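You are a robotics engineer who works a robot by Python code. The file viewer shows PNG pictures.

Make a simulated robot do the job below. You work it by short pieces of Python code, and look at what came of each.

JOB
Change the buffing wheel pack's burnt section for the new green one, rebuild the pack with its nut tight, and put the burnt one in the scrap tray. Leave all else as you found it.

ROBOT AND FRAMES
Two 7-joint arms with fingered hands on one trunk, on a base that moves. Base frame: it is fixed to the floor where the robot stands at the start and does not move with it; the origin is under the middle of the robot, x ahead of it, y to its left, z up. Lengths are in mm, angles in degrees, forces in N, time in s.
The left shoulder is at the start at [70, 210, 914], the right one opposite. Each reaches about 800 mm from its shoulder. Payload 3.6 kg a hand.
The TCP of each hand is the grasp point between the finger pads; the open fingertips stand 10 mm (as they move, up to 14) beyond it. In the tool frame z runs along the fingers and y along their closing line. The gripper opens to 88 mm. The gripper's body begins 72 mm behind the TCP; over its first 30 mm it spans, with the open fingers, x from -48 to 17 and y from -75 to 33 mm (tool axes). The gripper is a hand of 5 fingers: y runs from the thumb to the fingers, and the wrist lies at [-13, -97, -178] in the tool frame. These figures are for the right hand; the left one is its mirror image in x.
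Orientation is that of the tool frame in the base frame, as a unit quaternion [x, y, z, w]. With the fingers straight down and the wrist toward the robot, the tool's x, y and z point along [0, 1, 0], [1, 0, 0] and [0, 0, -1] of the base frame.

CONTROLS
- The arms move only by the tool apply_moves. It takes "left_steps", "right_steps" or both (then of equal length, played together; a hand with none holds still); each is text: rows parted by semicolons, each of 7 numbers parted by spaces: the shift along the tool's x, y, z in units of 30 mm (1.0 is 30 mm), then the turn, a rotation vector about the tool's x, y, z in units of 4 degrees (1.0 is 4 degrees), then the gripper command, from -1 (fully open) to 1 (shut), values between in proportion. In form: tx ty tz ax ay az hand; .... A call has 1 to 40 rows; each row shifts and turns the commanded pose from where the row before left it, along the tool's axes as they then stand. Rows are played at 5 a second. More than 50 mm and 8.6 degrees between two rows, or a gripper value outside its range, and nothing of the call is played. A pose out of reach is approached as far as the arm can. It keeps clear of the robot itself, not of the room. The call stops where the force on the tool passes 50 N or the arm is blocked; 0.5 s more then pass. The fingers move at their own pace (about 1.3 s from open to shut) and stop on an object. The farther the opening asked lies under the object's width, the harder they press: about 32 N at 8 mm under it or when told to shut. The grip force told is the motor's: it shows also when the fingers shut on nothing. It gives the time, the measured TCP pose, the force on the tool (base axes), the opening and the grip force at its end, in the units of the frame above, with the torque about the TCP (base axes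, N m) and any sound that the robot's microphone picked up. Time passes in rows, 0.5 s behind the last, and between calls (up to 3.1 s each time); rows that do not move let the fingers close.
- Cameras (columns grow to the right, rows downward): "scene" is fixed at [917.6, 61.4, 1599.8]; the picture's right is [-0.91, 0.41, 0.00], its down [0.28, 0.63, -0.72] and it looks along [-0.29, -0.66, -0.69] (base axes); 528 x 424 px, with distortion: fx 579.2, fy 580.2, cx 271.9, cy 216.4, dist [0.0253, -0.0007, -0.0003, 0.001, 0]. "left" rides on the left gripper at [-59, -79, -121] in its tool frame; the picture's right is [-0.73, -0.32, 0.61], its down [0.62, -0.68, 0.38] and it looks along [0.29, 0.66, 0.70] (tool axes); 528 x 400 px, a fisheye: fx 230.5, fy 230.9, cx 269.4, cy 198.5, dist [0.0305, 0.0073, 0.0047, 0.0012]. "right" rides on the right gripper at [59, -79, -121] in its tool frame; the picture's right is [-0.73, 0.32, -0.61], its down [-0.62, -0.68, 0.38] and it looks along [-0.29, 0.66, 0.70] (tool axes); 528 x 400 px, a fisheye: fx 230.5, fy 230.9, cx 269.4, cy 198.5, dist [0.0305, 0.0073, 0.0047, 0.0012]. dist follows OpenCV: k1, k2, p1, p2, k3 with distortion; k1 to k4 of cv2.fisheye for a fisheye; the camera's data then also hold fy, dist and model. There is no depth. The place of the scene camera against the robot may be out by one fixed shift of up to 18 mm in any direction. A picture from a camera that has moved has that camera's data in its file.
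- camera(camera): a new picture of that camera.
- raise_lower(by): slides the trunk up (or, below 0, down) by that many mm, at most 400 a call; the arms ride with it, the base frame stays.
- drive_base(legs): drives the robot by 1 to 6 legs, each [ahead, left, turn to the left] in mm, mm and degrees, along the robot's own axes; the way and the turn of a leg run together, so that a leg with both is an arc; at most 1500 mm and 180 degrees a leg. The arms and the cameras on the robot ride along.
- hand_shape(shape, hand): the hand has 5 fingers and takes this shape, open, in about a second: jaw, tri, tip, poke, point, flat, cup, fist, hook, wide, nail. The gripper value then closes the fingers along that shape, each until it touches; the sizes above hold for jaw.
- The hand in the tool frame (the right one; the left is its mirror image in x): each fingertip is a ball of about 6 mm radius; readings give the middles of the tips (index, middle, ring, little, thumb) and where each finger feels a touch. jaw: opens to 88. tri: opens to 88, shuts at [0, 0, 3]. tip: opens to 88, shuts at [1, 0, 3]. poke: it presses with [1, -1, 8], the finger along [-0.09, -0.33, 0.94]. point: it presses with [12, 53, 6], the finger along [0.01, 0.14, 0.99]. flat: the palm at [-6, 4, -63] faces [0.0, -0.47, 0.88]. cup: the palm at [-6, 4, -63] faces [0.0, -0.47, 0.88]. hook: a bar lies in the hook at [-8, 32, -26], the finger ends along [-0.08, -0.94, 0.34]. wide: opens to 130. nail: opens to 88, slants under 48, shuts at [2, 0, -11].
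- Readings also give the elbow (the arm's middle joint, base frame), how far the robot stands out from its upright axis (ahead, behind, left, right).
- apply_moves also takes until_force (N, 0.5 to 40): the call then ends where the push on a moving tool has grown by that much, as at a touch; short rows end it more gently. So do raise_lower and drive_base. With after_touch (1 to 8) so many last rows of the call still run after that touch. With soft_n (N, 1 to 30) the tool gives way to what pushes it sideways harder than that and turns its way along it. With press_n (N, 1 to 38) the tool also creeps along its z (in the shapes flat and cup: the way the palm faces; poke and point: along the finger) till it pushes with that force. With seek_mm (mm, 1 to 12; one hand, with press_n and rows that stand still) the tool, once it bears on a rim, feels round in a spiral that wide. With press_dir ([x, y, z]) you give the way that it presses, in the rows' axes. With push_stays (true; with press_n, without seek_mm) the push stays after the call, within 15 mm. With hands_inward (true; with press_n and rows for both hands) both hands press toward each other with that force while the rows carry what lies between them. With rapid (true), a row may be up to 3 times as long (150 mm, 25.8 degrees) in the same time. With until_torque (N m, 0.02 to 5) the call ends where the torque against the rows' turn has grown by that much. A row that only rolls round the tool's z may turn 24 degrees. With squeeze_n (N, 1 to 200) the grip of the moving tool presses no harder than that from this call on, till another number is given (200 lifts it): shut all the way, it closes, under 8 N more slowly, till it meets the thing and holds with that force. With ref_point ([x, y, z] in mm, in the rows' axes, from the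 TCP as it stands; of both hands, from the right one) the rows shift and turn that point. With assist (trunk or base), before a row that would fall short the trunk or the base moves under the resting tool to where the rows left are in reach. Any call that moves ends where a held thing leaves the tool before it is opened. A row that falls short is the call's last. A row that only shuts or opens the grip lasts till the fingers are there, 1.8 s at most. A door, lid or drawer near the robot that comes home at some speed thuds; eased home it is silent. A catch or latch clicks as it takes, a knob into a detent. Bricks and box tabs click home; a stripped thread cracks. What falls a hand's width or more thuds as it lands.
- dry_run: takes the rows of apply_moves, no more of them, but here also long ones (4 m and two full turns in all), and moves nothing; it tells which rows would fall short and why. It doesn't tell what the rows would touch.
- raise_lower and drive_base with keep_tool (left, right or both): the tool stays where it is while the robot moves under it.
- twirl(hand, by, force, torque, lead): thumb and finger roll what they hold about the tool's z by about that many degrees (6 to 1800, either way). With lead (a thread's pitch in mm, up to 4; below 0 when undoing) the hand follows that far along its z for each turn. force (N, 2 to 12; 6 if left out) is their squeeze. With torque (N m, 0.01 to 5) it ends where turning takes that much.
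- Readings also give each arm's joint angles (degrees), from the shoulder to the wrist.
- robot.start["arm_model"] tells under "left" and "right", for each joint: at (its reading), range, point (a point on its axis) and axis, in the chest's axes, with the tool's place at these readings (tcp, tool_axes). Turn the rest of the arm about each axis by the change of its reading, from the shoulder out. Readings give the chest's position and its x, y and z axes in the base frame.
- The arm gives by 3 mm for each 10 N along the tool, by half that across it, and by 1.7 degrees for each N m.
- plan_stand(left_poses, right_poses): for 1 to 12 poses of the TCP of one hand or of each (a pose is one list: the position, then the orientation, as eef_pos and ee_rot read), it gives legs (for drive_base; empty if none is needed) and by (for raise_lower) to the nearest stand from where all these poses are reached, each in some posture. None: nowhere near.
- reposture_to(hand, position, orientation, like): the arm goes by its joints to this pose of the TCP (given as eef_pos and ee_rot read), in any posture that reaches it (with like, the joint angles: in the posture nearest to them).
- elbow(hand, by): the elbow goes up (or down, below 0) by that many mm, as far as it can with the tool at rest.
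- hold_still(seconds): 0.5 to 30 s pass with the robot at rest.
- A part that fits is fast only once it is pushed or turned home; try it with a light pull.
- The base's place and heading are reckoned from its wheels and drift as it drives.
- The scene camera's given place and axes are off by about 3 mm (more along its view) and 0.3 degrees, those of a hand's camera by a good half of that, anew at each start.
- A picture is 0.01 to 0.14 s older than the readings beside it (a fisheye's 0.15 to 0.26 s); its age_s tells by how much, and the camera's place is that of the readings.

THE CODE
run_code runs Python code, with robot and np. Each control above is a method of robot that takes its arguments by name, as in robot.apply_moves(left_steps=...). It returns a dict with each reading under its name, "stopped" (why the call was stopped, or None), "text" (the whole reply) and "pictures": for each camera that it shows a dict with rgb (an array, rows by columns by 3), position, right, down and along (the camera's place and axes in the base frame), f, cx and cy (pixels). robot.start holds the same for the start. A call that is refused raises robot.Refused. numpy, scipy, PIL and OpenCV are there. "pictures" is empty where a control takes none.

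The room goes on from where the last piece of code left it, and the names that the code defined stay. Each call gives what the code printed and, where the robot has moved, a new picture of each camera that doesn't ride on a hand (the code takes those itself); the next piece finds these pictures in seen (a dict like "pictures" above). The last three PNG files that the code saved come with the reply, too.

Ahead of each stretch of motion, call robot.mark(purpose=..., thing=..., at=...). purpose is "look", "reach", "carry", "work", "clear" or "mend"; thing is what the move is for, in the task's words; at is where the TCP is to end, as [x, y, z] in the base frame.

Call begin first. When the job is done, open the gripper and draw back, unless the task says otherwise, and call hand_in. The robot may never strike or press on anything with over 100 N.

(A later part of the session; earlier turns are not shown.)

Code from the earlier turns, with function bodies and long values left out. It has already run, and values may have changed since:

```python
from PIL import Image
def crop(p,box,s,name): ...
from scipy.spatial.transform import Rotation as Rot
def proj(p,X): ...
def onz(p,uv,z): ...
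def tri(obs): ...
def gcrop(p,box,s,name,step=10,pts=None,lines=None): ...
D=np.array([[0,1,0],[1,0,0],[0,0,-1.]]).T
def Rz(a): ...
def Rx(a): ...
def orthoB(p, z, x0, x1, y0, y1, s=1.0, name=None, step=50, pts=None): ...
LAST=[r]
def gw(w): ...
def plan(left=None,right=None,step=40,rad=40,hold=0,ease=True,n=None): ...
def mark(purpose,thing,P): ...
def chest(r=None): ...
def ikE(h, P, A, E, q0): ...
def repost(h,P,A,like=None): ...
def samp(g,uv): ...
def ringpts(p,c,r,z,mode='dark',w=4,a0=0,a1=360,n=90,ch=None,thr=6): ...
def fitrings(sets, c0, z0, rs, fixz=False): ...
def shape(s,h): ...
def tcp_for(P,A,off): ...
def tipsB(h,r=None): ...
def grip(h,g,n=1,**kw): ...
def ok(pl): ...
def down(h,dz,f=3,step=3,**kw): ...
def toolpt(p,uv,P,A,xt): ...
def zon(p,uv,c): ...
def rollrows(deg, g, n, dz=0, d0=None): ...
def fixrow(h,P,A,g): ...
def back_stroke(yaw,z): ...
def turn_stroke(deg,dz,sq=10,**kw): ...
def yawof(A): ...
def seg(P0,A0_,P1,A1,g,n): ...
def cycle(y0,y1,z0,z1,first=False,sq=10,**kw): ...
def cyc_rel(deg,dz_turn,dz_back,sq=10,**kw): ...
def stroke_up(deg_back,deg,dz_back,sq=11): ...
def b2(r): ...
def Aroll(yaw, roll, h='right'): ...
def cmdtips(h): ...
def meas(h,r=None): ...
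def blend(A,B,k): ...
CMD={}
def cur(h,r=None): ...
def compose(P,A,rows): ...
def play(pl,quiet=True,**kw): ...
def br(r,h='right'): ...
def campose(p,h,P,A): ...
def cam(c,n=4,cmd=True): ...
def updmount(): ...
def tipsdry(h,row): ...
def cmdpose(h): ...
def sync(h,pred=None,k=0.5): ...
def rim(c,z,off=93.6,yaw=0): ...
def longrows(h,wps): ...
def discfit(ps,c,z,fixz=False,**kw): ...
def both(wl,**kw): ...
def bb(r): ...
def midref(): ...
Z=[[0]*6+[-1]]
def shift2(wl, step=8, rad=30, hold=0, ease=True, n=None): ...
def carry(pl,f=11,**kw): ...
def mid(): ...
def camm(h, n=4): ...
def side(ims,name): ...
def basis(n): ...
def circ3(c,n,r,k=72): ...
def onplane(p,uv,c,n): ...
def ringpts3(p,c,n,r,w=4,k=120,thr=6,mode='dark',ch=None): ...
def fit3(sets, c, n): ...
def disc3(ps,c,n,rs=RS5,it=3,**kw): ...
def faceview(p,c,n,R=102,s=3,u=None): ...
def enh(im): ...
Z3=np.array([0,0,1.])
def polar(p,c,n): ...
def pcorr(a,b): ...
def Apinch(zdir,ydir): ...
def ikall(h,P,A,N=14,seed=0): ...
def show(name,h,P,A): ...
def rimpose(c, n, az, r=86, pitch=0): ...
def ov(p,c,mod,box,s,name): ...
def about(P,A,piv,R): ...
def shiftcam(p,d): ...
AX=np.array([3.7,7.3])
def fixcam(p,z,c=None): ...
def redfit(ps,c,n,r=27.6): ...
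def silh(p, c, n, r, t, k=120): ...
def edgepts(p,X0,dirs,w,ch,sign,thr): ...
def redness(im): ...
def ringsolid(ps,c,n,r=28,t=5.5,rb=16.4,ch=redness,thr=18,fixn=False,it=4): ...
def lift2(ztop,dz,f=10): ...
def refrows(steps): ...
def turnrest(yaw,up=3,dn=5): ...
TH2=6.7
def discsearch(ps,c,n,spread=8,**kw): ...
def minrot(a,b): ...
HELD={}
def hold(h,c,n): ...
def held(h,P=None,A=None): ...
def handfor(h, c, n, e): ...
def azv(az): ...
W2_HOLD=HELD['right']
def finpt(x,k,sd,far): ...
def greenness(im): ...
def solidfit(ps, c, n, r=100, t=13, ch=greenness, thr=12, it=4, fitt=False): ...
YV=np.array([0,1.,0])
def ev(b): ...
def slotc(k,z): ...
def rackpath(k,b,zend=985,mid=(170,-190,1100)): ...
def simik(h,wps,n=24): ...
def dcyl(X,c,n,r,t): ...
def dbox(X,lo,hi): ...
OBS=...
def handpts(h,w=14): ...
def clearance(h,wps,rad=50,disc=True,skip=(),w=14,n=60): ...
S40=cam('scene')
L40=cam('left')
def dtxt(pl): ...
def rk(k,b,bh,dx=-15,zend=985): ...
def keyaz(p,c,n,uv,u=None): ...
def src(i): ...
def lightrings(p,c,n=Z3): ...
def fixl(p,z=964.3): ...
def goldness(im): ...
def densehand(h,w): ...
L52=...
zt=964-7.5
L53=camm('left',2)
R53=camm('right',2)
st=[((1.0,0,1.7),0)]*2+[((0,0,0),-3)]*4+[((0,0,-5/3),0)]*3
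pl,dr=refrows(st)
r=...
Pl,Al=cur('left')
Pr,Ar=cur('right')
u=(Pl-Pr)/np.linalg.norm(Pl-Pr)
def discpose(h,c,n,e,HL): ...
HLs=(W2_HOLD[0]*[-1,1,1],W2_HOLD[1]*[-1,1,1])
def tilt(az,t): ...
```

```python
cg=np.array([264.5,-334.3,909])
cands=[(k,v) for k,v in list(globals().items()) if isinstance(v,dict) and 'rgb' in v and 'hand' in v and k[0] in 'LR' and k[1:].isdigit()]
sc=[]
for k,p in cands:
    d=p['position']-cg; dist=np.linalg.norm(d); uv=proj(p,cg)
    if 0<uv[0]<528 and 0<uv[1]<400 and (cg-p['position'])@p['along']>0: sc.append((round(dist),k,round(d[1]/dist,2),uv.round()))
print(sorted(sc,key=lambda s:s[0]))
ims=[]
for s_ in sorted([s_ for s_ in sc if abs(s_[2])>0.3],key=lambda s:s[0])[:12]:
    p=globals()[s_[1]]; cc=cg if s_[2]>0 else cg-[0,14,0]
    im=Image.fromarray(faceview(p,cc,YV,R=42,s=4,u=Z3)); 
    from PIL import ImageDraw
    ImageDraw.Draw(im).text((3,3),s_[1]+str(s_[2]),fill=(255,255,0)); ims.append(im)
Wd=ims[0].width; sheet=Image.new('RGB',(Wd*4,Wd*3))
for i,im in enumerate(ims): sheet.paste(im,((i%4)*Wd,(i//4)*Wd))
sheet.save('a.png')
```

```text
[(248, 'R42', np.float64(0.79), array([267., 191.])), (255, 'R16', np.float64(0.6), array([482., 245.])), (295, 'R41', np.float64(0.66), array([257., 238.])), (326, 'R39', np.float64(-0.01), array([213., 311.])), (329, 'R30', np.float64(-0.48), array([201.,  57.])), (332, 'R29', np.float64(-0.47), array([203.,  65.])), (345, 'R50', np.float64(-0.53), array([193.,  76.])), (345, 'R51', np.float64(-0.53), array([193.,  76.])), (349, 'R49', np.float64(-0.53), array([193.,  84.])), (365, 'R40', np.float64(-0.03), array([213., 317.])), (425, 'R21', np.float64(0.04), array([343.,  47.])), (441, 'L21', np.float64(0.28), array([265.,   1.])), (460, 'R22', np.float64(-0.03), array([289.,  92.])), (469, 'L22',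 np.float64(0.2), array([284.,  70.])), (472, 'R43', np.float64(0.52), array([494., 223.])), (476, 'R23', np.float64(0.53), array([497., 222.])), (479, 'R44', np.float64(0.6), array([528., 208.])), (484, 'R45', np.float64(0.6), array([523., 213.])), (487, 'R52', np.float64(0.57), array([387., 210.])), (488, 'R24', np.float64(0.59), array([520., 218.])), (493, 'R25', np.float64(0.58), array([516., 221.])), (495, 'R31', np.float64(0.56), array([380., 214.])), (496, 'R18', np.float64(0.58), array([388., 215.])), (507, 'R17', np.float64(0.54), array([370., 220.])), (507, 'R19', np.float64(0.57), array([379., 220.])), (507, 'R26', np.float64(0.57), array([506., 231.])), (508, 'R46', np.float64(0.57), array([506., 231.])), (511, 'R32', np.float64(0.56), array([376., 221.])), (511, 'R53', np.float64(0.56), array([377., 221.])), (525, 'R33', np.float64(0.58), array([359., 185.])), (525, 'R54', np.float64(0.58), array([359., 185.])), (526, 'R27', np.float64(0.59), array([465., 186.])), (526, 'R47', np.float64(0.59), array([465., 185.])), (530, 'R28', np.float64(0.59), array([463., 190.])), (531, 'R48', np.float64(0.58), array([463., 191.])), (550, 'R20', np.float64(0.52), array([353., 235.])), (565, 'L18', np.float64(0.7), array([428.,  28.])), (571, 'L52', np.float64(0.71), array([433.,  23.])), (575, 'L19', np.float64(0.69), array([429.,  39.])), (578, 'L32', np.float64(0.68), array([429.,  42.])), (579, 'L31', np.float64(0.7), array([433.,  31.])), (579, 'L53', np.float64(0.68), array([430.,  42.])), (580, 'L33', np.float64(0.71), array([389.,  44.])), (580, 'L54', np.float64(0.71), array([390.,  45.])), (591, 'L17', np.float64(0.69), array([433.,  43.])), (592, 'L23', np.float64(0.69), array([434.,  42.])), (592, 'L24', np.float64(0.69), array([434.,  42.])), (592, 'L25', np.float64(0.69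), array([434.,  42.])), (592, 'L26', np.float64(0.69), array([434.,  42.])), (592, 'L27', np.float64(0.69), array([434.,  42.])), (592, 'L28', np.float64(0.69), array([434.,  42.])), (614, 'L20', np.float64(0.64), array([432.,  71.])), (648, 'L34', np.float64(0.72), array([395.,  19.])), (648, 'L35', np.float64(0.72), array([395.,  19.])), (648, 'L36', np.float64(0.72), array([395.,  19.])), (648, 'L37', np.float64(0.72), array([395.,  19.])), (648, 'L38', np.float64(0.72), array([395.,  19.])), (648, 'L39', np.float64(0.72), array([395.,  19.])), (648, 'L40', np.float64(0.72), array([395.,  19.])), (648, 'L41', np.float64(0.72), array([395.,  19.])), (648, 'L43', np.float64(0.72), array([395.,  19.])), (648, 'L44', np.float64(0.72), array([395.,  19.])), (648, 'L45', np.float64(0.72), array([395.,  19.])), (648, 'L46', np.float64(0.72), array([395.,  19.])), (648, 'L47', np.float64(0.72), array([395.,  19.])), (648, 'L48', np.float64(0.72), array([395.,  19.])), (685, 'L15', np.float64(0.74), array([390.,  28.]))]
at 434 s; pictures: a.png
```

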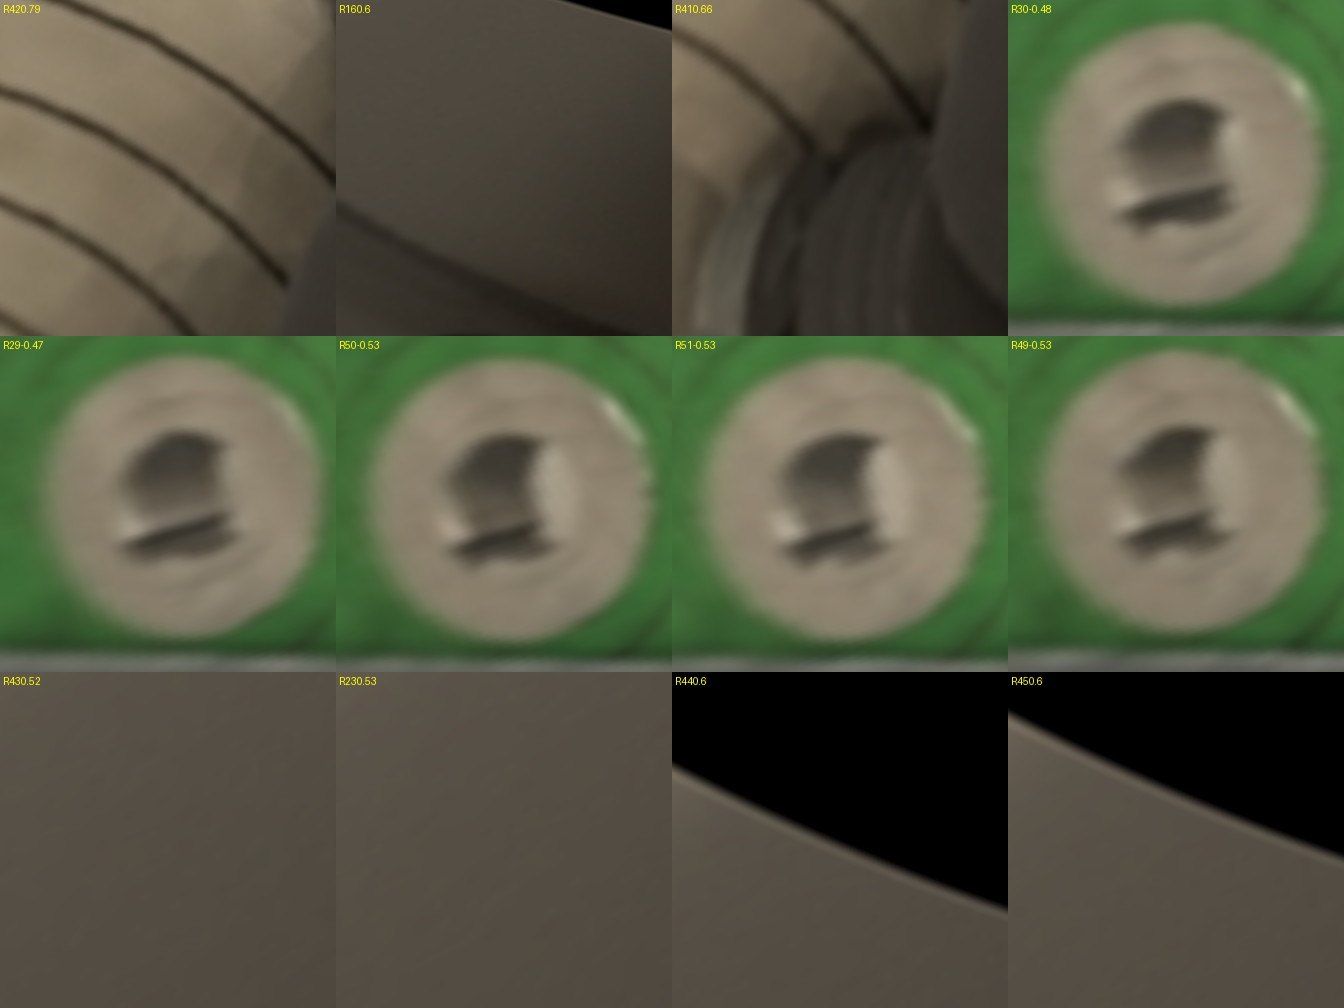

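```python
Pl,Al=cur('left'); Pr,Ar=cur('right'); u=(Pl-Pr)/np.linalg.norm(Pl-Pr)
RW=(np.array([20,-165,1085.]),Rz(10)@Rx(10)@D)
AZL=92
Pp,Ap=rimpose([*AX,1027],Z3,AZL,r=150,pitch=8)
wl=[(Pl+u*70+[0,0,8],blend(Al,Ap,0.25)),(Pp,Ap)]; wr=[(Pr-u*40+[0,0,20],Ar),RW]
OBS['burnt']=lambda X:dcyl(X,(*AX,1027),Z3,100,14)
print(clearance('left',wl,rad=25,disc=False,w=88),clearance('right',wr,rad=25,disc=False,w=88))
print([ (x[3]) for x in simik('left',wl,8)])
pl0=plan(left=[(Pl+u*13,Al)],right=[(Pr-u*13,Ar)],step=5)
mark('clear','burnt section',Pr-u*14)
r=play(pl0); bb(r)
pl=plan(left=wl,right=wr,rad=25,step=40)
if ok(pl):
    mark('reach','burnt section',rimpose([*AX,1027],Z3,AZL)[0])
    r=play(pl); bb(r); shape('jaw','left'); sync('left',CMD['left'])
L55=cam('left'); R55=cam('right'); print([lightrings(p,[*AX,1034]) for p in (L55,R55)])
crop(L55,(0,0,528,400),2,'a.png'); crop(R55,(0,0,528,400),2,'b.png')
```

```text
{('hand', 'pack'): (44, np.float64(1.0)), ('hand', 'sign'): (30, np.float64(0.25)), ('hand', 'burnt'): (-6, np.float64(0.02))} {('hand', 'burnt'): (-5, np.float64(0.03))}
[array([-268.,  345., 1293.]), array([-274.,  347., 1290.]), array([-270.,  345., 1282.]), array([-266.,  341., 1271.]), array([-264.,  337., 1259.]), array([-266.,  335., 1245.]), array([-274.,  334., 1230.]), array([-289.,  335., 1214.])]
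t 435.1 left cmd [  27.2  108.3 1030.3] meas [  27.4  108.7 1030.7] rot [-11.7   0.2 -10. ] F [0.6 0.1 0.2] T [-0.05  0.02 -0.02] w 78.3 gf 0.2 q [  92   68 -116  113   57  -34   54] elb [-267.  341. 1321.] touch None heard None stop None
t 435.1 right cmd [ -15.2  -93.1 1028.9] meas [ -15.9  -92.1 1029.4] rot [-11.9  -0.2  10. ] F [-0.4 -0.   0.8] T [-0.01 -0.02  0.02] w 76.7 gf 0.0 q [  92   10 -116  111   44  -78  131] elb [ -87. -380. 1331.] touch None heard None stop None
   tips L [[-1.5, 48.0, 3.6], [-1.1, -50.2, 0.6]] R [[4.1, 38.2, 5.1], [1.5, -49.7, 0.2]]
t 440.0 left cmd [  -1.6  160.3 1026.6] meas [  -1.6  161.1 1026.2] rot [-88.5  81.9 179.6] F [0.2 0.7 0. ] T [ 0.01  0.01 -0.01] w 85.0 gf 0.0 q [ 62  65 -95  68 157 -71  63] elb [-269.  332. 1254.] touch None heard None stop None
t 440.0 right cmd [  20.3 -165.2 1085. ] meas [  20.3 -165.2 1085.3] rot [10.1  0.   9.7] F [ 0.5 -0.4  0.1] T [-0.02  0.   -0.03] w 83.8 gf 0.0 q [ 105   30 -121  118   47  -53  103] elb [-123. -480. 1390.] touch None heard None stop None
   tips L [[0.1, 47.0, 3.7], [0.2, -50.2, 1.0]] R [[0.9, 49.9, 2.3], [0.3, -50.7, 0.7]]
[[-3.3, 48.9, 2.1], [8.8, 43.8, 3.7], [23.0, 43.9, 1.9], [35.7, 40.9, -13.0], [0.2, -50.2, 1.0]] 83.9
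[(array([   3.  ,    2.14, 1033.29]), array([-0.  ,  0.02,  1.  ]), np.float64(0.6774683744613554), 89), (array([   2.38,    8.95, 1033.42]), array([0.07, 0.01, 1.  ]), np.float64(0.17428162706182349), 428)]
at 441 s; pictures: scene, a.png, b.png
```

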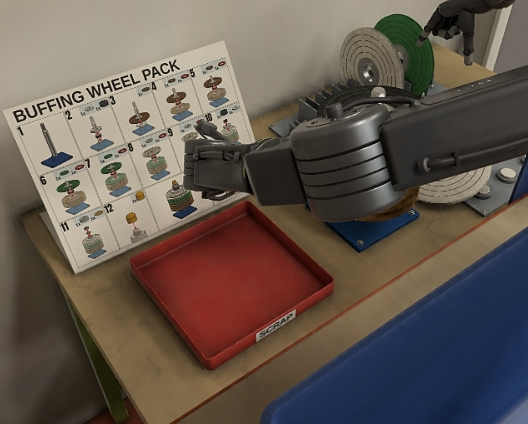

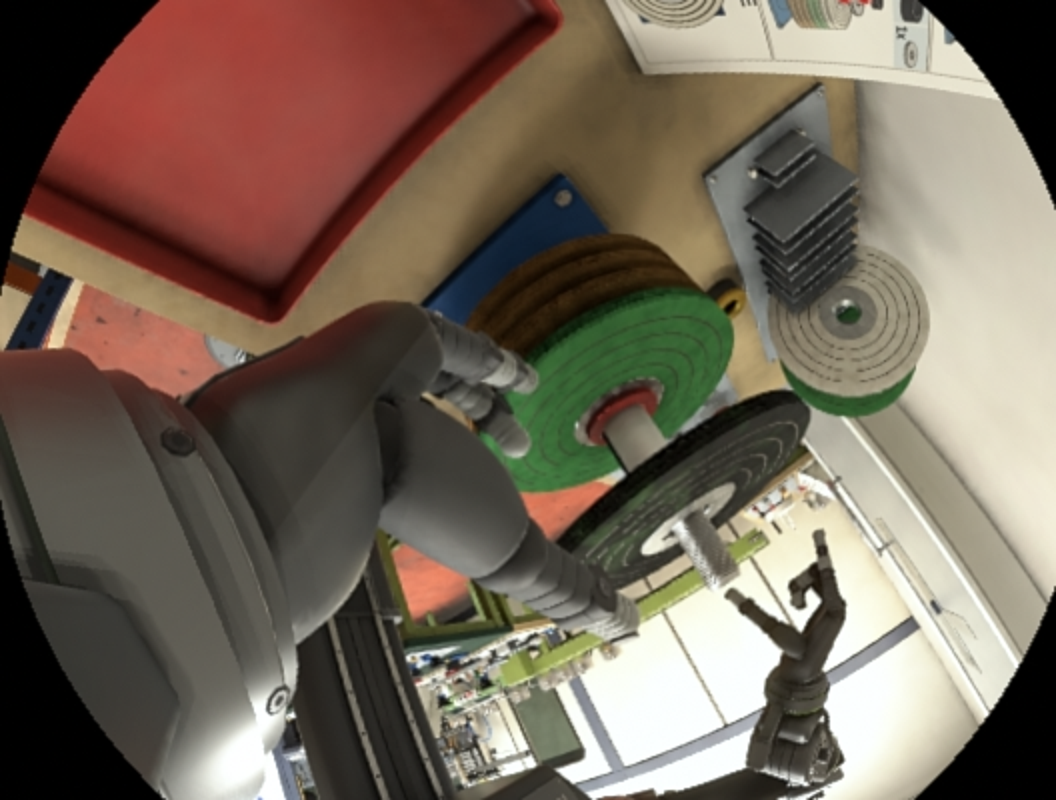

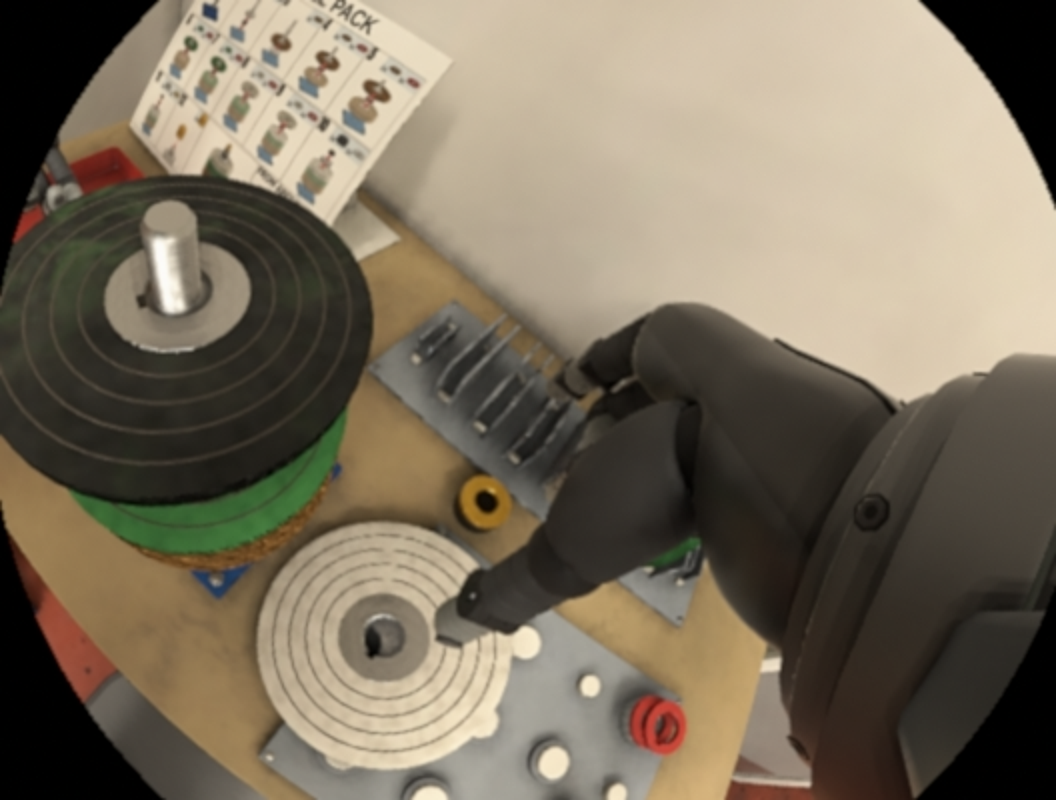

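```python
c,n,e,k=lightrings(R55,[*AX,1034]); c=np.array([*AX,c[2]])
Pg,Ag=rimpose(c-TH2*n,n,AZL,r=86,pitch=8); Pa,_=rimpose(c-TH2*n,n,AZL,r=118,pitch=8)
pl=plan(left=[(Pa,Ag,gw(40)),(Pg,Ag,gw(36))],step=10,rad=8)
if ok(pl):
    r=play(pl,until_force=3); br(r,'left'); print(r['left_fingertips'])
    if r['stopped'] is None:
        r=grip('left',1,squeeze_n=24); br(r,'left')
        P,A=cur('left'); mark('carry','burnt section',P+[0,0,80])
        r=play(plan(left=[(P+[0,0,18],A)],step=3,hold=2),until_force=6); br(r,'left'); print(r['left_fingertips'])
R56=cam('right'); L56=cam('left')
def inv(p): q=dict(p); q['rgb']=255-p['rgb']; return q
c2,n2,e,k=discsearch([inv(R56)],[7,8,1040],[0.05,-0.1,1],thr=5); print(c2,n2,e,k); print(hold('left',c2+[1.1,-1.2,0],n2))
side([gcrop(R56,(0,60,230,300),3,'a.png',0,lines=[proj(R56,circ3(c2,n2,rr)) for rr in (87,48,16.4)]),crop(L56,(128,130,428,400),2.66,'a.png')],'a.png')
```

```text
t 444.2 left cmd [   0.1   96.4 1026.2] meas [   1.6   97.  1025.3] rot [-112.9   80.8  154.8] F [-0.1  0.  -0.1] T [-0.    0.03  0.02] w 36.9 gf 0.1 q [ 56  63 -85  78 149 -64  75] elb [-271.  328. 1240.] touch None heard None stop None
[[-5.5, 24.1, 2.9], [8.6, 24.1, 3.6], [22.5, 25.0, 0.1], [35.8, 26.1, -9.7], [-0.2, -25.0, 2.6]]
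t 446.0 left cmd [   0.3   96.6 1026.2] meas [   1.4   96.7 1024.9] rot [-113.2   80.9  154.6] F [-0.  -0.2  0.2] T [ 0.08 -0.03 -0.02] w 5.4 gf 23.8 q [ 56  64 -85  78 149 -64  75] elb [-271.  328. 1240.] touch [[-4.9, 4.6, 3.4], [8.3, 4.5, 4.0], [23.2, 2.2, 0.9], None, [-0.1, -9.8, 2.5]] heard None stop None
t 447.8 left cmd [   0.6   96.4 1033.1] meas [   0.1   95.3 1033.5] rot [-113.4   81.7  154.4] F [ 0.6 -0.4 -3.1] T [ 0.19 -0.05 -0.02] w 4.6 gf 23.7 q [ 57  64 -85  80 148 -63  76] elb [-272.  330. 1244.] touch [[-3.8, 4.8, 4.6], [7.7, 4.5, 4.4], [22.0, 2.2, 2.2], None, [-0.3, -11.3, -0.8]] heard None stop stopped in row 6 (left hand): the force on the tool changed by as much as was asked; the commanded pose now lies on the row's line, as far along as the tool got
[[-3.4, 8.9, 4.0], [7.6, 8.5, 2.3], [22.9, 6.6, 1.7], [36.3, 2.6, -9.8], [-0.3, -14.4, 2.7]]
[   2.61    7.78 1033.27] [ 0.11 -0.12  0.99] 0.17068426333724318 436
(array([-0.03, 12.76, 88.99]), array([-0.04, -0.96,  0.26]))
at 448 s; pictures: scene, a.png
```

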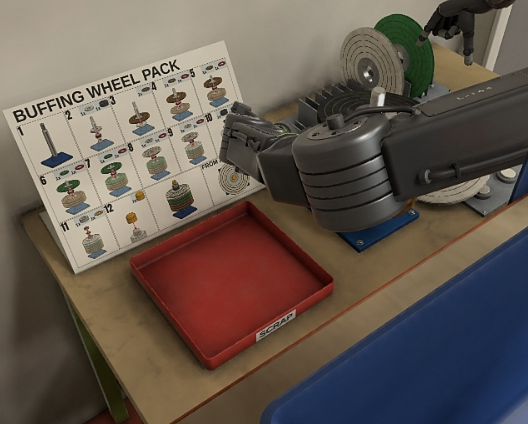

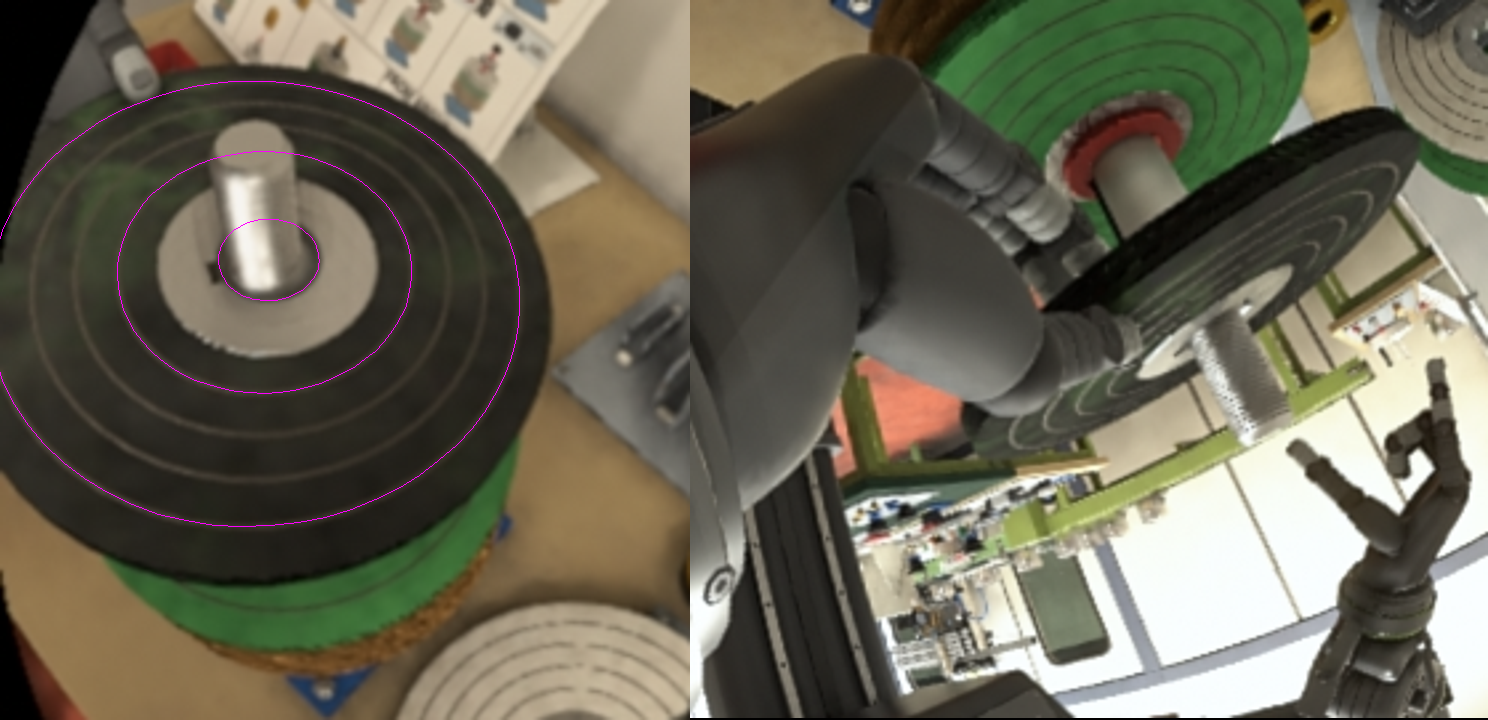

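```python
HELD['left']=(np.array([-0.2,12.0,88.8]),np.array([-0.05,-0.972,0.225])/np.linalg.norm([-0.05,-0.972,0.225]))
w=[handfor('left',[*AX,1036],Z3,azv(AZL)),handfor('left',[*AX,1052],Z3,azv(AZL))]
pl=plan(left=w,step=9,rad=3)
if ok(pl):
    r=play(pl,until_force=6); br(r,'left'); print(r['left_fingertips'])
R57=cam('right'); c2,n2,e,k=discsearch([inv(R57)],*held('left'),thr=5); print(c2,n2,e,k); print(hold('left',c2+[1.1,-1.2,0],n2))
gcrop(R57,(0,60,230,300),3,'a.png',0,lines=[proj(R57,circ3(c2,n2,rr)) for rr in (87,48,16.4)])
# tray rim by triangulation
gcrop(L55,(0,0,300,180),3.5,'b.png',10); gcrop(L40,(225,230,435,400),4.5,'c.png',10)
```

```text
t 450.4 left cmd [   0.6   96.5 1043.7] meas [  -0.2   96.2 1043. ] rot [ -76.1   76.5 -167.8] F [ 0.3 -0.1 -2.1] T [0.18 0.01 0.01] w 3.9 gf 24.1 q [ 48  64 -75  80 151 -64  69] elb [-283.  329. 1226.] touch [[-5.9, 5.2, 4.1], [9.7, 3.0, 3.7], [22.2, 1.5, 1.3], None, [-1.3, -11.0, 0.0]] heard None stop None
[[-5.6, 8.4, 4.2], [9.7, 7.1, 2.9], [23.6, 6.0, 0.2], [36.3, 2.6, -9.8], [-1.1, -14.4, 2.4]]
[   2.46    8.39 1052.77] [ 0.02 -0.02  1.  ] 0.1745850663667028 433
(array([-0.15, 11.29, 89.08]), array([-0.07, -0.97,  0.24]))
at 450 s; pictures: scene, a.png, b.png, c.png
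```

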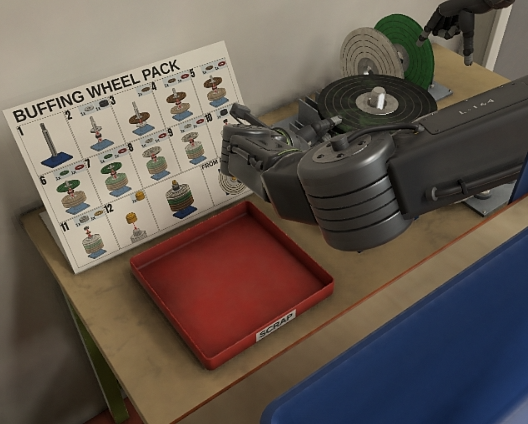

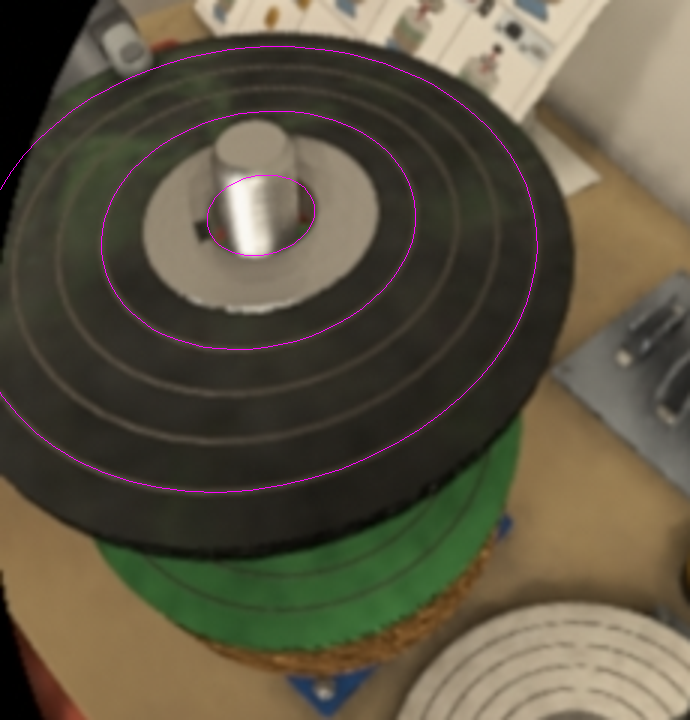

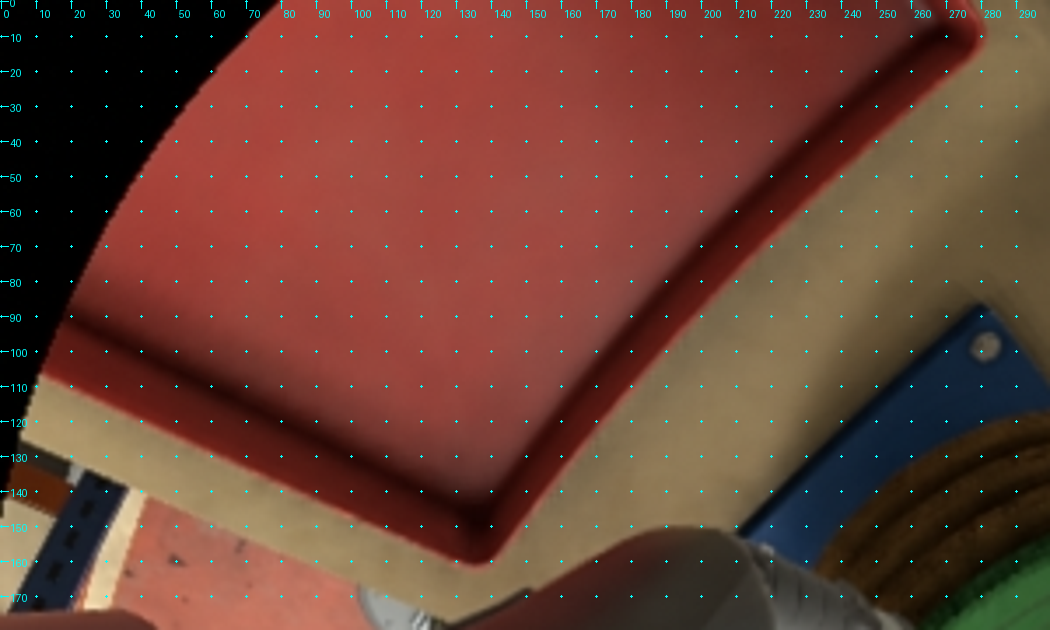

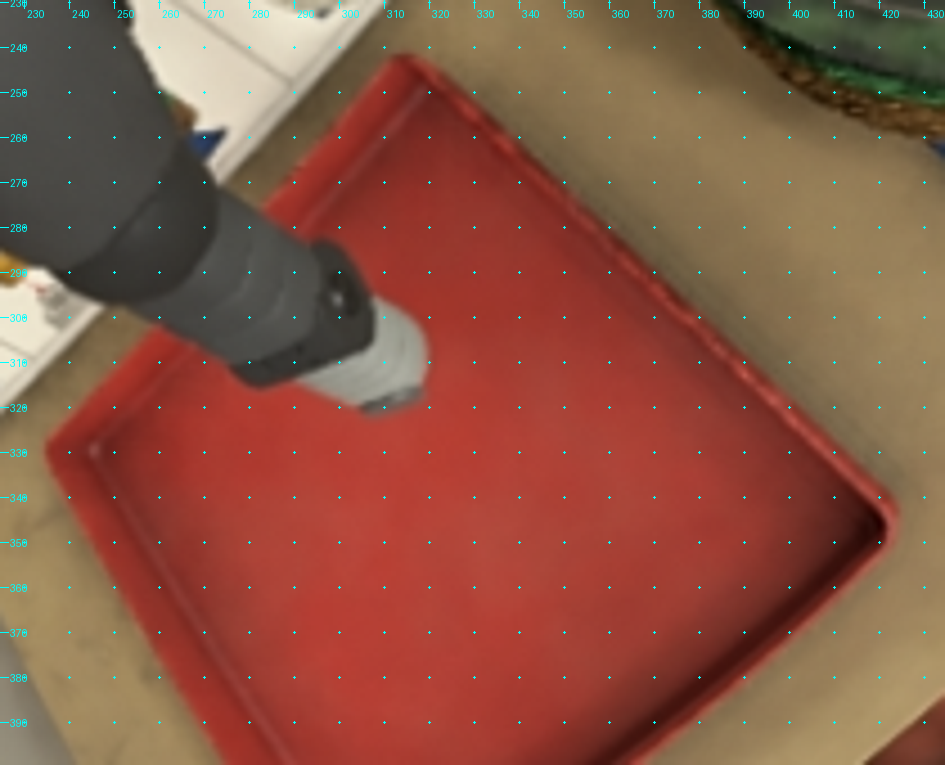

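```python
print(tri([(L55,np.array((136,160.5))),(L40,np.array((423.5,346)))]),tri([(L55,np.array((280.3,10.5))),(L40,np.array((314.5,242)))]))
for z_ in (836,840): print([onz(L40,np.array(uv),z_).round() for uv in ((423.5,346),(314.5,242),(235,329))])
print([onz(L40,np.array(uv),806).round() for uv in ((319.5,249),(245.5,329.5))])
def dtray(X):
    lo=np.array([-121,183,800]);hi=np.array([135,443,839])
    return np.min([dbox(X,lo,[lo[0]+5,hi[1],hi[2]]),dbox(X,[hi[0]-5,lo[1],800],hi),dbox(X,lo,[hi[0],lo[1]+5,hi[2]]),dbox(X,[lo[0],hi[1]-5,800],hi)],0)
OBS['tray']=dtray; OBS.pop('burnt',None)
def traypath(az2,t,cxy=(11,306),floor=807):
    T_=tilt(az2,t); nn=T_@Z3; zc=floor+100*np.sin(np.radians(t))+14*np.cos(np.radians(t))
    cc=np.array([*cxy,zc])
    return [handfor('left',[*AX,1108],Z3,azv(AZL)),handfor('left',[-5,110,1112],Z3,azv(AZL+6)),handfor('left',[cc[0]-12,270,1040],tilt(az2,t*.6)@Z3,azv(az2-6)),handfor('left',cc+[0,0,70],nn,azv(az2)),handfor('left',cc+[0,0,8],nn,azv(az2))]
for az2,t in ((115,23),(125,23),(132,23)):
    w=traypath(az2,t); oo=simik('left',w,24)
    print(az2,dtxt(plan(left=w,step=30))[:160],oo[-1],min(x[2] for x in oo),max(x[1] for x in oo),sorted([tuple(x[3]) for x in oo])[0])
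    print('    ',clearance('left',w,rad=30,skip=('bench',)))
```

```text
(array([-117.6,  187.2,  830.4]), [[0.9, -0.3], [-0.0, 0.9]]) (array([135.5, 190.4, 831.7]), [[0.6, -0.1], [0.2, 0.3]])
[array([-116.,  186.,  836.]), array([134., 189., 836.]), array([133., 441., 836.])]
[array([-116.,  185.,  840.]), array([131., 189., 840.]), array([130., 437., 840.])]
[array([132., 197., 806.]), array([130., 440., 806.])]
115 left hand would fall short: row 17, 18, 19 (row 17: joint 5, 6 at its end (1 is at the shoulder); short by 10.0 mm and 0.0 degrees; the last pose is in reach wi (array([ 40,  48, -36,   7, 112, -81,  48]), 25, 0, array([-245.,  286., 1176.])) 0 37 (np.float64(-347.0), np.float64(355.0), np.float64(1228.0))
     {('hand', 'pack'): (44, np.float64(0.0)), ('hand', 'tray'): (16, np.float64(1.0)), ('disc', 'arbor'): (9, np.float64(0.36)), ('disc', 'tray'): (23, np.float64(1.0))}
125 every row is in reach (array([ 18,  54, -19,  32, 114, -73,  63]), 0, 8, array([-319.,  310., 1156.])) 3 0 (np.float64(-388.0), np.float64(358.0), np.float64(1225.0))
     {('hand', 'pack'): (44, np.float64(0.0)), ('hand', 'tray'): (16, np.float64(1.0)), ('disc', 'arbor'): (9, np.float64(0.36)), ('disc', 'tray'): (23, np.float64(1.0))}
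132 every row is in reach (array([  1,  54,  -4,  50, 111, -65,  75]), 0, 16, array([-372.,  315., 1145.])) 3 0 (np.float64(-423.0), np.float64(350.0), np.float64(1205.0))
     {('hand', 'pack'): (44, np.float64(0.0)), ('hand', 'tray'): (12, np.float64(1.0)), ('disc', 'arbor'): (9, np.float64(0.36)), ('disc', 'tray'): (23, np.float64(1.0))}
at 450 s; pictures: scene
```

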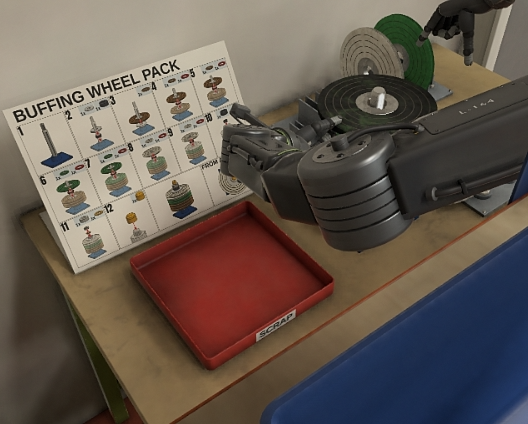

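```python
def dtray(X):
    lo=np.array([-117,188,800]);hi=np.array([135,443,833])
    return np.min([dbox(X,lo,[lo[0]+5,hi[1],hi[2]]),dbox(X,[hi[0]-5,lo[1],800],hi),dbox(X,lo,[hi[0],lo[1]+5,hi[2]]),dbox(X,[lo[0],hi[1]-5,800],hi)],0)
OBS['tray']=dtray
GC_=np.array([264.5,-341.2,909])
HELD['right']=W2_HOLD
def rackgrip(cm,b,r=86,pitch=8): return rimpose(cm,YV,180+b,r=r,pitch=pitch)
def toarbor(cm,b,az):
    cf=cm+[0,7,0]; R1=Rx(25); R2=Rx(60)
    return [handfor('right',cf+[0,0,75],YV,ev(b)),handfor('right',cf+[-45,-5,150],R1@YV,R1@ev(b+8)),handfor('right',[130,-240,1135],R2@YV,R2@ev(b+25)),handfor('right',[40,-80,1125],Z3,azv(az-10)),handfor('right',[*AX,1112],Z3,azv(az))]
for b in (15,25,35,45):
    g=rackgrip(GC_,b); pre=rackgrip(GC_,b,r=150)
    w=[pre,g]; oo=simik('right',w,10); print(b,'grasp',dtxt(plan(right=w,step=45))[:130],oo[-1],min(x[2] for x in oo),max(x[1] for x in oo))
    w2=w+[(g[0]+[0,0,75],g[1])]+toarbor(GC_,b,285)[1:]; print('      ',dtxt(plan(right=w2,step=48,ease=False))[:130])
for az in (225,235,245,255,295,305,315):
    w=[rimpose([*AX,1027],Z3,275,r=150,pitch=8),rimpose([*AX,1027],Z3,275,pitch=12)]+[rimpose([*AX,1027],Z3,a_,pitch=12) for a_ in np.linspace(275,az,4)[1:]]
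    oo=simik('right',w,24); print(az,dtxt(plan(right=w,step=45))[:130],oo[-1])
```

```text
15 grasp every row is in reach (array([ 16,  -3, -11,  65, -80, -41, 171]), 0, 1, array([-285., -329., 1042.])) 1 0
       every row is in reach
25 grasp every row is in reach (array([ 17,  -4,  -9,  73, -61, -46, 145]), 0, 19, array([-280., -324., 1045.])) 8 0
       every row is in reach
35 grasp every row is in reach (array([ 21,  -3, -11,  75, -46, -57, 129]), 0, 20, array([-257., -330., 1054.])) 0 1
       right hand would fall short: row 18, 19, 20, 21, 22, 23, 24, 25, 26, 27 (row 18: the arm would meet the robot's body; short by 10.
45 grasp right hand would fall short: row 13, 14 (row 13: joint 6, 7 at its end (1 is at the shoulder); short by 15.0 mm and 7.0 degrees; a (array([ 35,  13, -36,  73, -19, -76, 135]), 0, 5, array([-203., -403., 1093.])) 0 66
       right hand would fall short: row 11 (row 11: joint 6, 7 at its end (1 is at the shoulder); short by 19.0 mm and 9.0 degrees; anoth
225 every row is in reach (array([-21, -12, -26, 119,  16, -47, 142]), 0, 11, array([-479., -278., 1042.]))
235 every row is in reach (array([-12,  -2, -25, 118,  31, -53, 141]), 0, 21, array([-431., -333., 1024.]))
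245 every row is in reach (array([  4,  17, -35, 113,  47, -47, 147]), 0, 25, array([-351., -425., 1033.]))
255 every row is in reach (array([ 28,  33, -59, 106,  72, -31, 145]), 0, 27, array([-254., -499., 1098.]))
295 every row is in reach (array([ 55,  12, -67,  47, 122, -77,  82]), 0, 4, array([-136., -387., 1165.]))
305 right hand would fall short: row 22 (row 22: joint 5, 6 at its end (1 is at the shoulder); short by 6.0 mm and 3.0 degrees; no cle (array([ 66,  -8, -73,   4, 127, -81,  61]), 94, 0, array([-119., -277., 1213.]))
315 right hand would fall short: row 22, 23, 24 (row 22: joint 6 at its end (1 is at the shoulder); short by 5.0 mm and 3.0 degrees; n (array([ 67, -11, -75,   2, 126, -81,  57]), 105, 0, array([-120., -265., 1221.]))
at 450 s; pictures: scene
```

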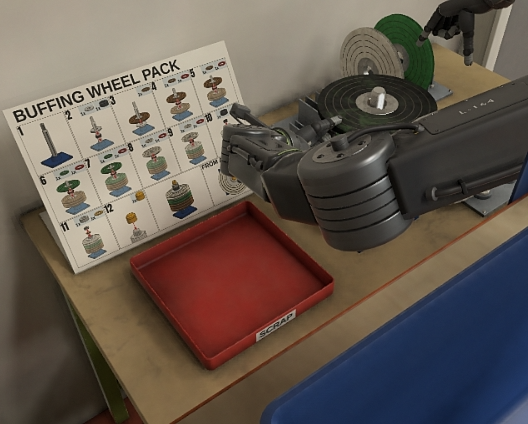

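```python
az2,t=123,23; nn=tilt(az2,t)@Z3; cc=np.array([15,308,807+100*np.sin(np.radians(t))+14*np.cos(np.radians(t))])
wl=[handfor('left',[*AX,1116],Z3,azv(AZL)),handfor('left',[0,125,1120],Z3,azv(AZL+3)),handfor('left',[8,275,1040],tilt(az2,t*.5)@Z3,azv(107)),handfor('left',cc+[0,0,70],nn,azv(az2-2)),handfor('left',cc+[0,0,12],nn,azv(az2))]
BG=22
pre=rackgrip(GC_,BG,r=152); P,A=cur('right')
wr=[(np.array([70,-290,1040.]),blend(A,pre[1],.6)),(*pre,-1)]
cl=clearance('left',wl,rad=22,skip=('bench',)); cr=clearance('right',wr,disc=False,w=88); print(cl,cr)
oo=simik('left',wl,24); print(sorted([tuple(x[3]) for x in oo])[0],oo[-1],min(x[2] for x in oo))
print(simik('right',wr,10)[-1])
pl=plan(left=wl,right=wr,step=24,rad=22); print(len(pl['left']))
if ok(pl) and min(v[0] for v in list(cl.values())+list(cr.values()))>=10 and min(x[3][0] for x in oo)>-385:
    mark('carry','burnt section',wl[-1][0]); r=play(pl); bb(r)
    L58=cam('left'); R58=cam('right'); S58=cam('scene')
    o=discsearch([inv(L58)],*held('left'),thr=5); print(o,held('left'))
    crop(L58,(0,0,528,400),2,'a.png'); crop(R58,(0,0,528,400),2,'b.png')
```

```text
{('hand', 'pack'): (44, np.float64(0.0)), ('hand', 'tray'): (26, np.float64(1.0)), ('disc', 'arbor'): (22, np.float64(0.37)), ('disc', 'tray'): (21, np.float64(1.0))} {}
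(np.float64(-323.0), np.float64(340.0), np.float64(1205.0)) (array([ 29,  52, -29,  21, 117, -77,  57]), 0, 4, array([-286.,  303., 1164.])) 0
(array([  4,  -3, -11,  92, -60, -49, 142]), 0, 20, array([-346., -332., 1026.]))
28
DRY: left hand would fall short: row 14, 16, 18 (row 14: joint 5, 6 at its end (1 is at the shoulder); short by 21.0 mm and 2.0 degrees; another posture of the arm reaches the last pose; with assist the robot looks for a place from which the rows are in reach)
at 450 s; pictures: scene
```

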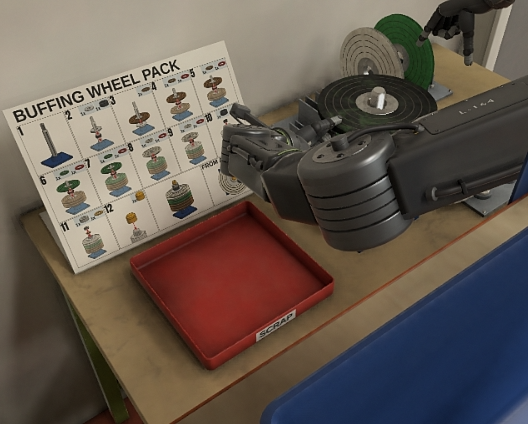

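```python
az2=125; nn=tilt(az2,t)@Z3
for a1,a2 in ((99,113),(100,116),(100,119)):
    wl=[handfor('left',[*AX,1116],Z3,azv(AZL)),handfor('left',[0,125,1120],Z3,azv(a1)),handfor('left',[8,275,1040],tilt(az2,t*.5)@Z3,azv(a2)),handfor('left',cc+[0,0,70],nn,azv(az2-1)),handfor('left',cc+[0,0,12],nn,azv(az2))]
    cl=clearance('left',wl,rad=22,skip=('bench',)); oo=simik('left',wl,24); ex=min(x[3][0] for x in oo); print(cl,ex,min(x[2] for x in oo))
    pl=plan(left=wl,right=wr,step=24,rad=22)
    if ok(pl) and min(v[0] for v in cl.values())>=10 and ex>-380:
        mark('carry','burnt section',wl[-1][0]); r=play(pl); bb(r)
        L58=cam('left'); R58=cam('right'); S58=cam('scene')
        crop(L58,(0,0,528,400),2,'a.png'); crop(R58,(0,0,528,400),2,'b.png'); break
```

```text
{('hand', 'pack'): (44, np.float64(0.0)), ('hand', 'tray'): (25, np.float64(1.0)), ('disc', 'arbor'): (22, np.float64(0.39)), ('disc', 'tray'): (21, np.float64(1.0))} -349.0 0
t 457.4 left cmd [-34.8 378.5 895.8] meas [-34.4 378.4 895.3] rot [100.7  80.4 -23.3] F [ 0.3 -0.3 -1.8] T [0.13 0.09 0.  ] w 3.9 gf 24.0 q [ 30  60 -60  29 148 -68  56] elb [-303.  322. 1180.] touch [[-4.1, 4.3, 3.8], [8.9, 4.4, 3.3], [22.5, 2.2, 1.9], None, [1.6, -10.8, 0.7]] heard None stop None
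t 457.4 right cmd [ 120.8 -341.9  967.4] meas [ 119.6 -341.6  968.9] rot [-82.5   2.8  68.4] F [-0.3 -0.6 -0.4] T [ 0.02 -0.02 -0.01] w 83.8 gf 0.1 q [ 23  27 -54  92 -37 -78 170] elb [-267. -475. 1075.] touch None heard None stop None
   tips L [[-4.5, 6.8, 4.1], [-0.4, -14.0, 1.8]] R [[0.9, 49.9, 2.3], [0.3, -50.7, 0.7]]
at 457 s; pictures: scene, a.png, b.png
```

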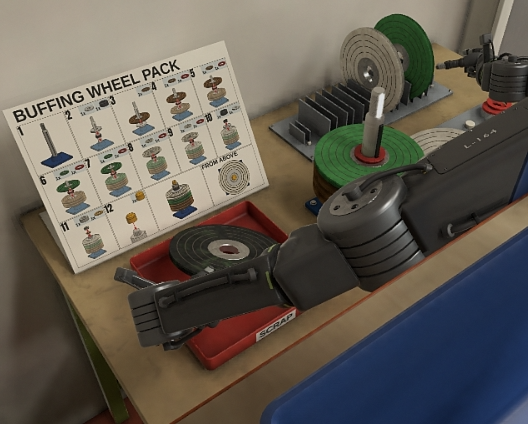

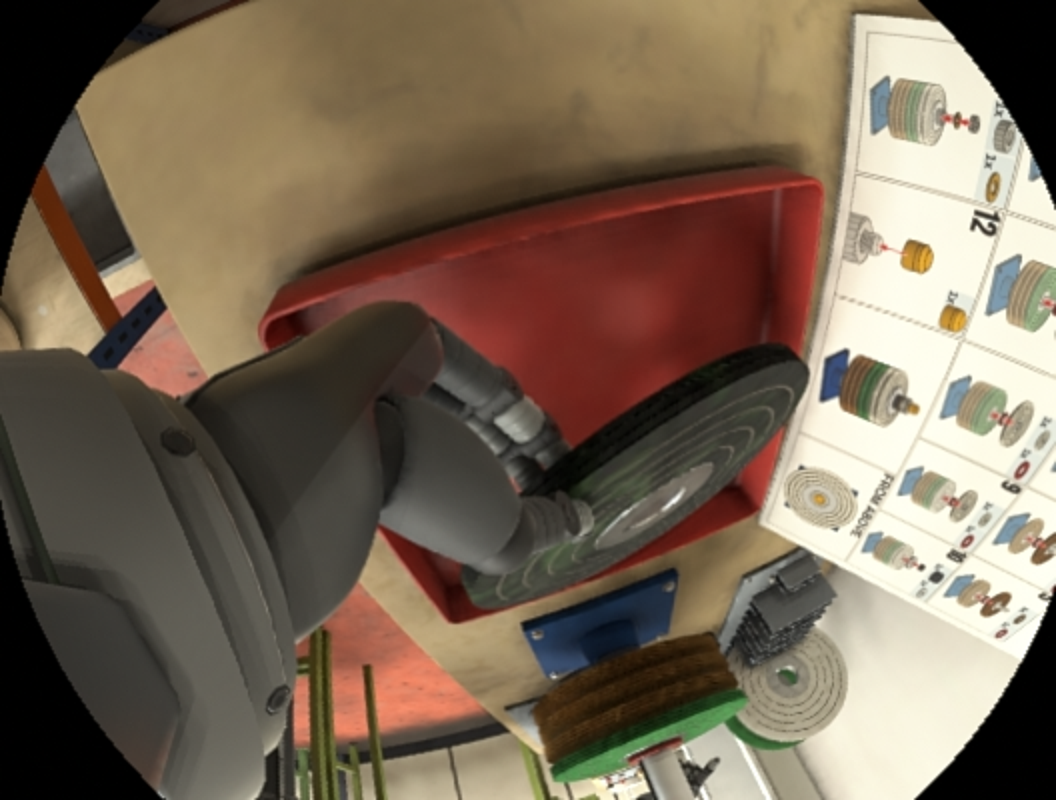

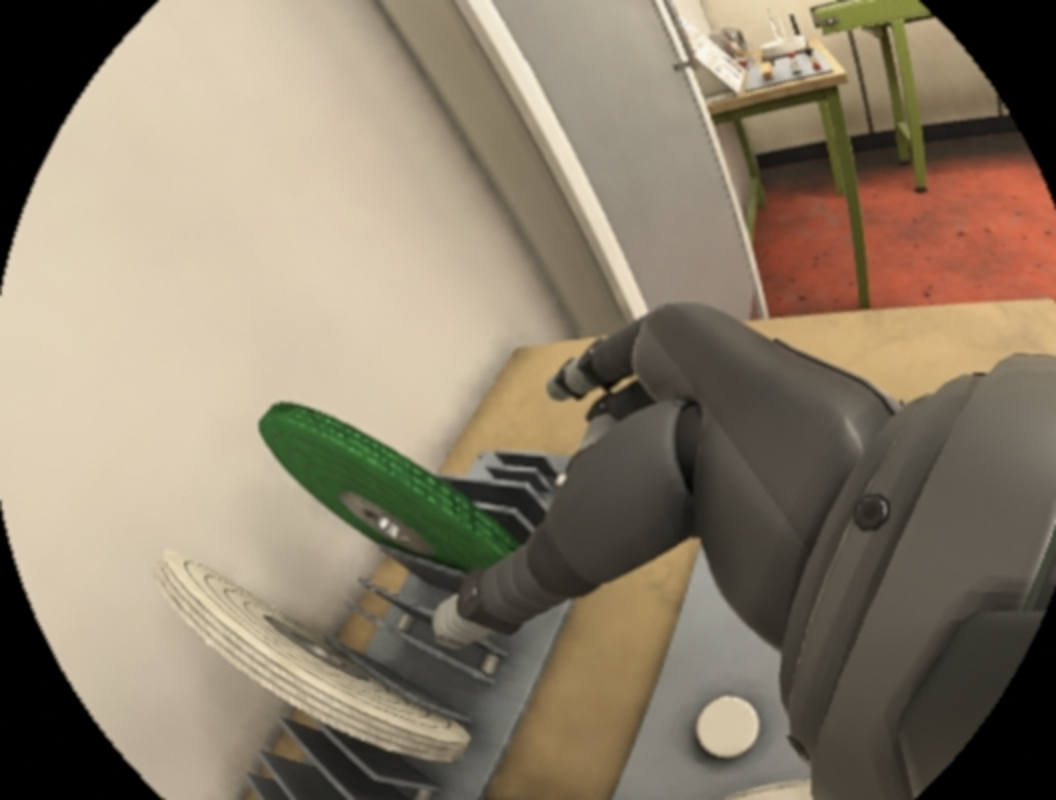

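```python
P,A=cur('left'); e=azv(az2); print('tool pitch',np.degrees(np.arcsin(-A[2,2])))
A1=tilt(az2,10)@A; P1=P+[0,0,-23]
P2=P1+e*42+[0,0,17]; 
for Pq,Aq,wq in ((P1,A1,14),(P1,A1,28),(P1+(P2-P1)*.3,A1,28),(P1+(P2-P1)*.6,A1,28),(P2,A1,28)):
    X=Pq+densehand('left',wq)@Aq.T; print(dtray(X).min().round(1),X[:,2].min().round())
pl=plan(left=[(P+[0,0,-11],A),(P1,A1)],step=8,rad=5)
P3=P2+e*15+[0,0,75]
print(dtxt(plan(left=[(P+[0,0,-11],A),(P1,A1),(P2,A1),(P3,A1)],step=20,rad=5)))
if ok(pl):
    r=play(pl,until_force=5); br(r,'left')
    L59=cam('left'); crop(L59,(0,0,528,400),2,'a.png')
```

```text
tool pitch 8.863092612311327
12.3 837.0
5.6 831.0
7.2 836.0
9.4 841.0
14.8 848.0
every row is in reach
t 460.2 left cmd [-34.9 378.5 872.7] meas [-35.2 377.3 873.5] rot [112.6  71.  -11.1] F [-0.7  1.3 -0.1] T [-0.02 -0.03  0.03] w 3.8 gf 23.7 q [ 30  63 -64  39 140 -58  64] elb [-311.  326. 1196.] touch [[-4.8, 4.8, 3.9], [8.8, 4.8, 5.2], [23.6, 1.9, 1.0], None, [0.0, -9.7, 1.9]] heard None stop None
at 460 s; pictures: scene, a.png
```

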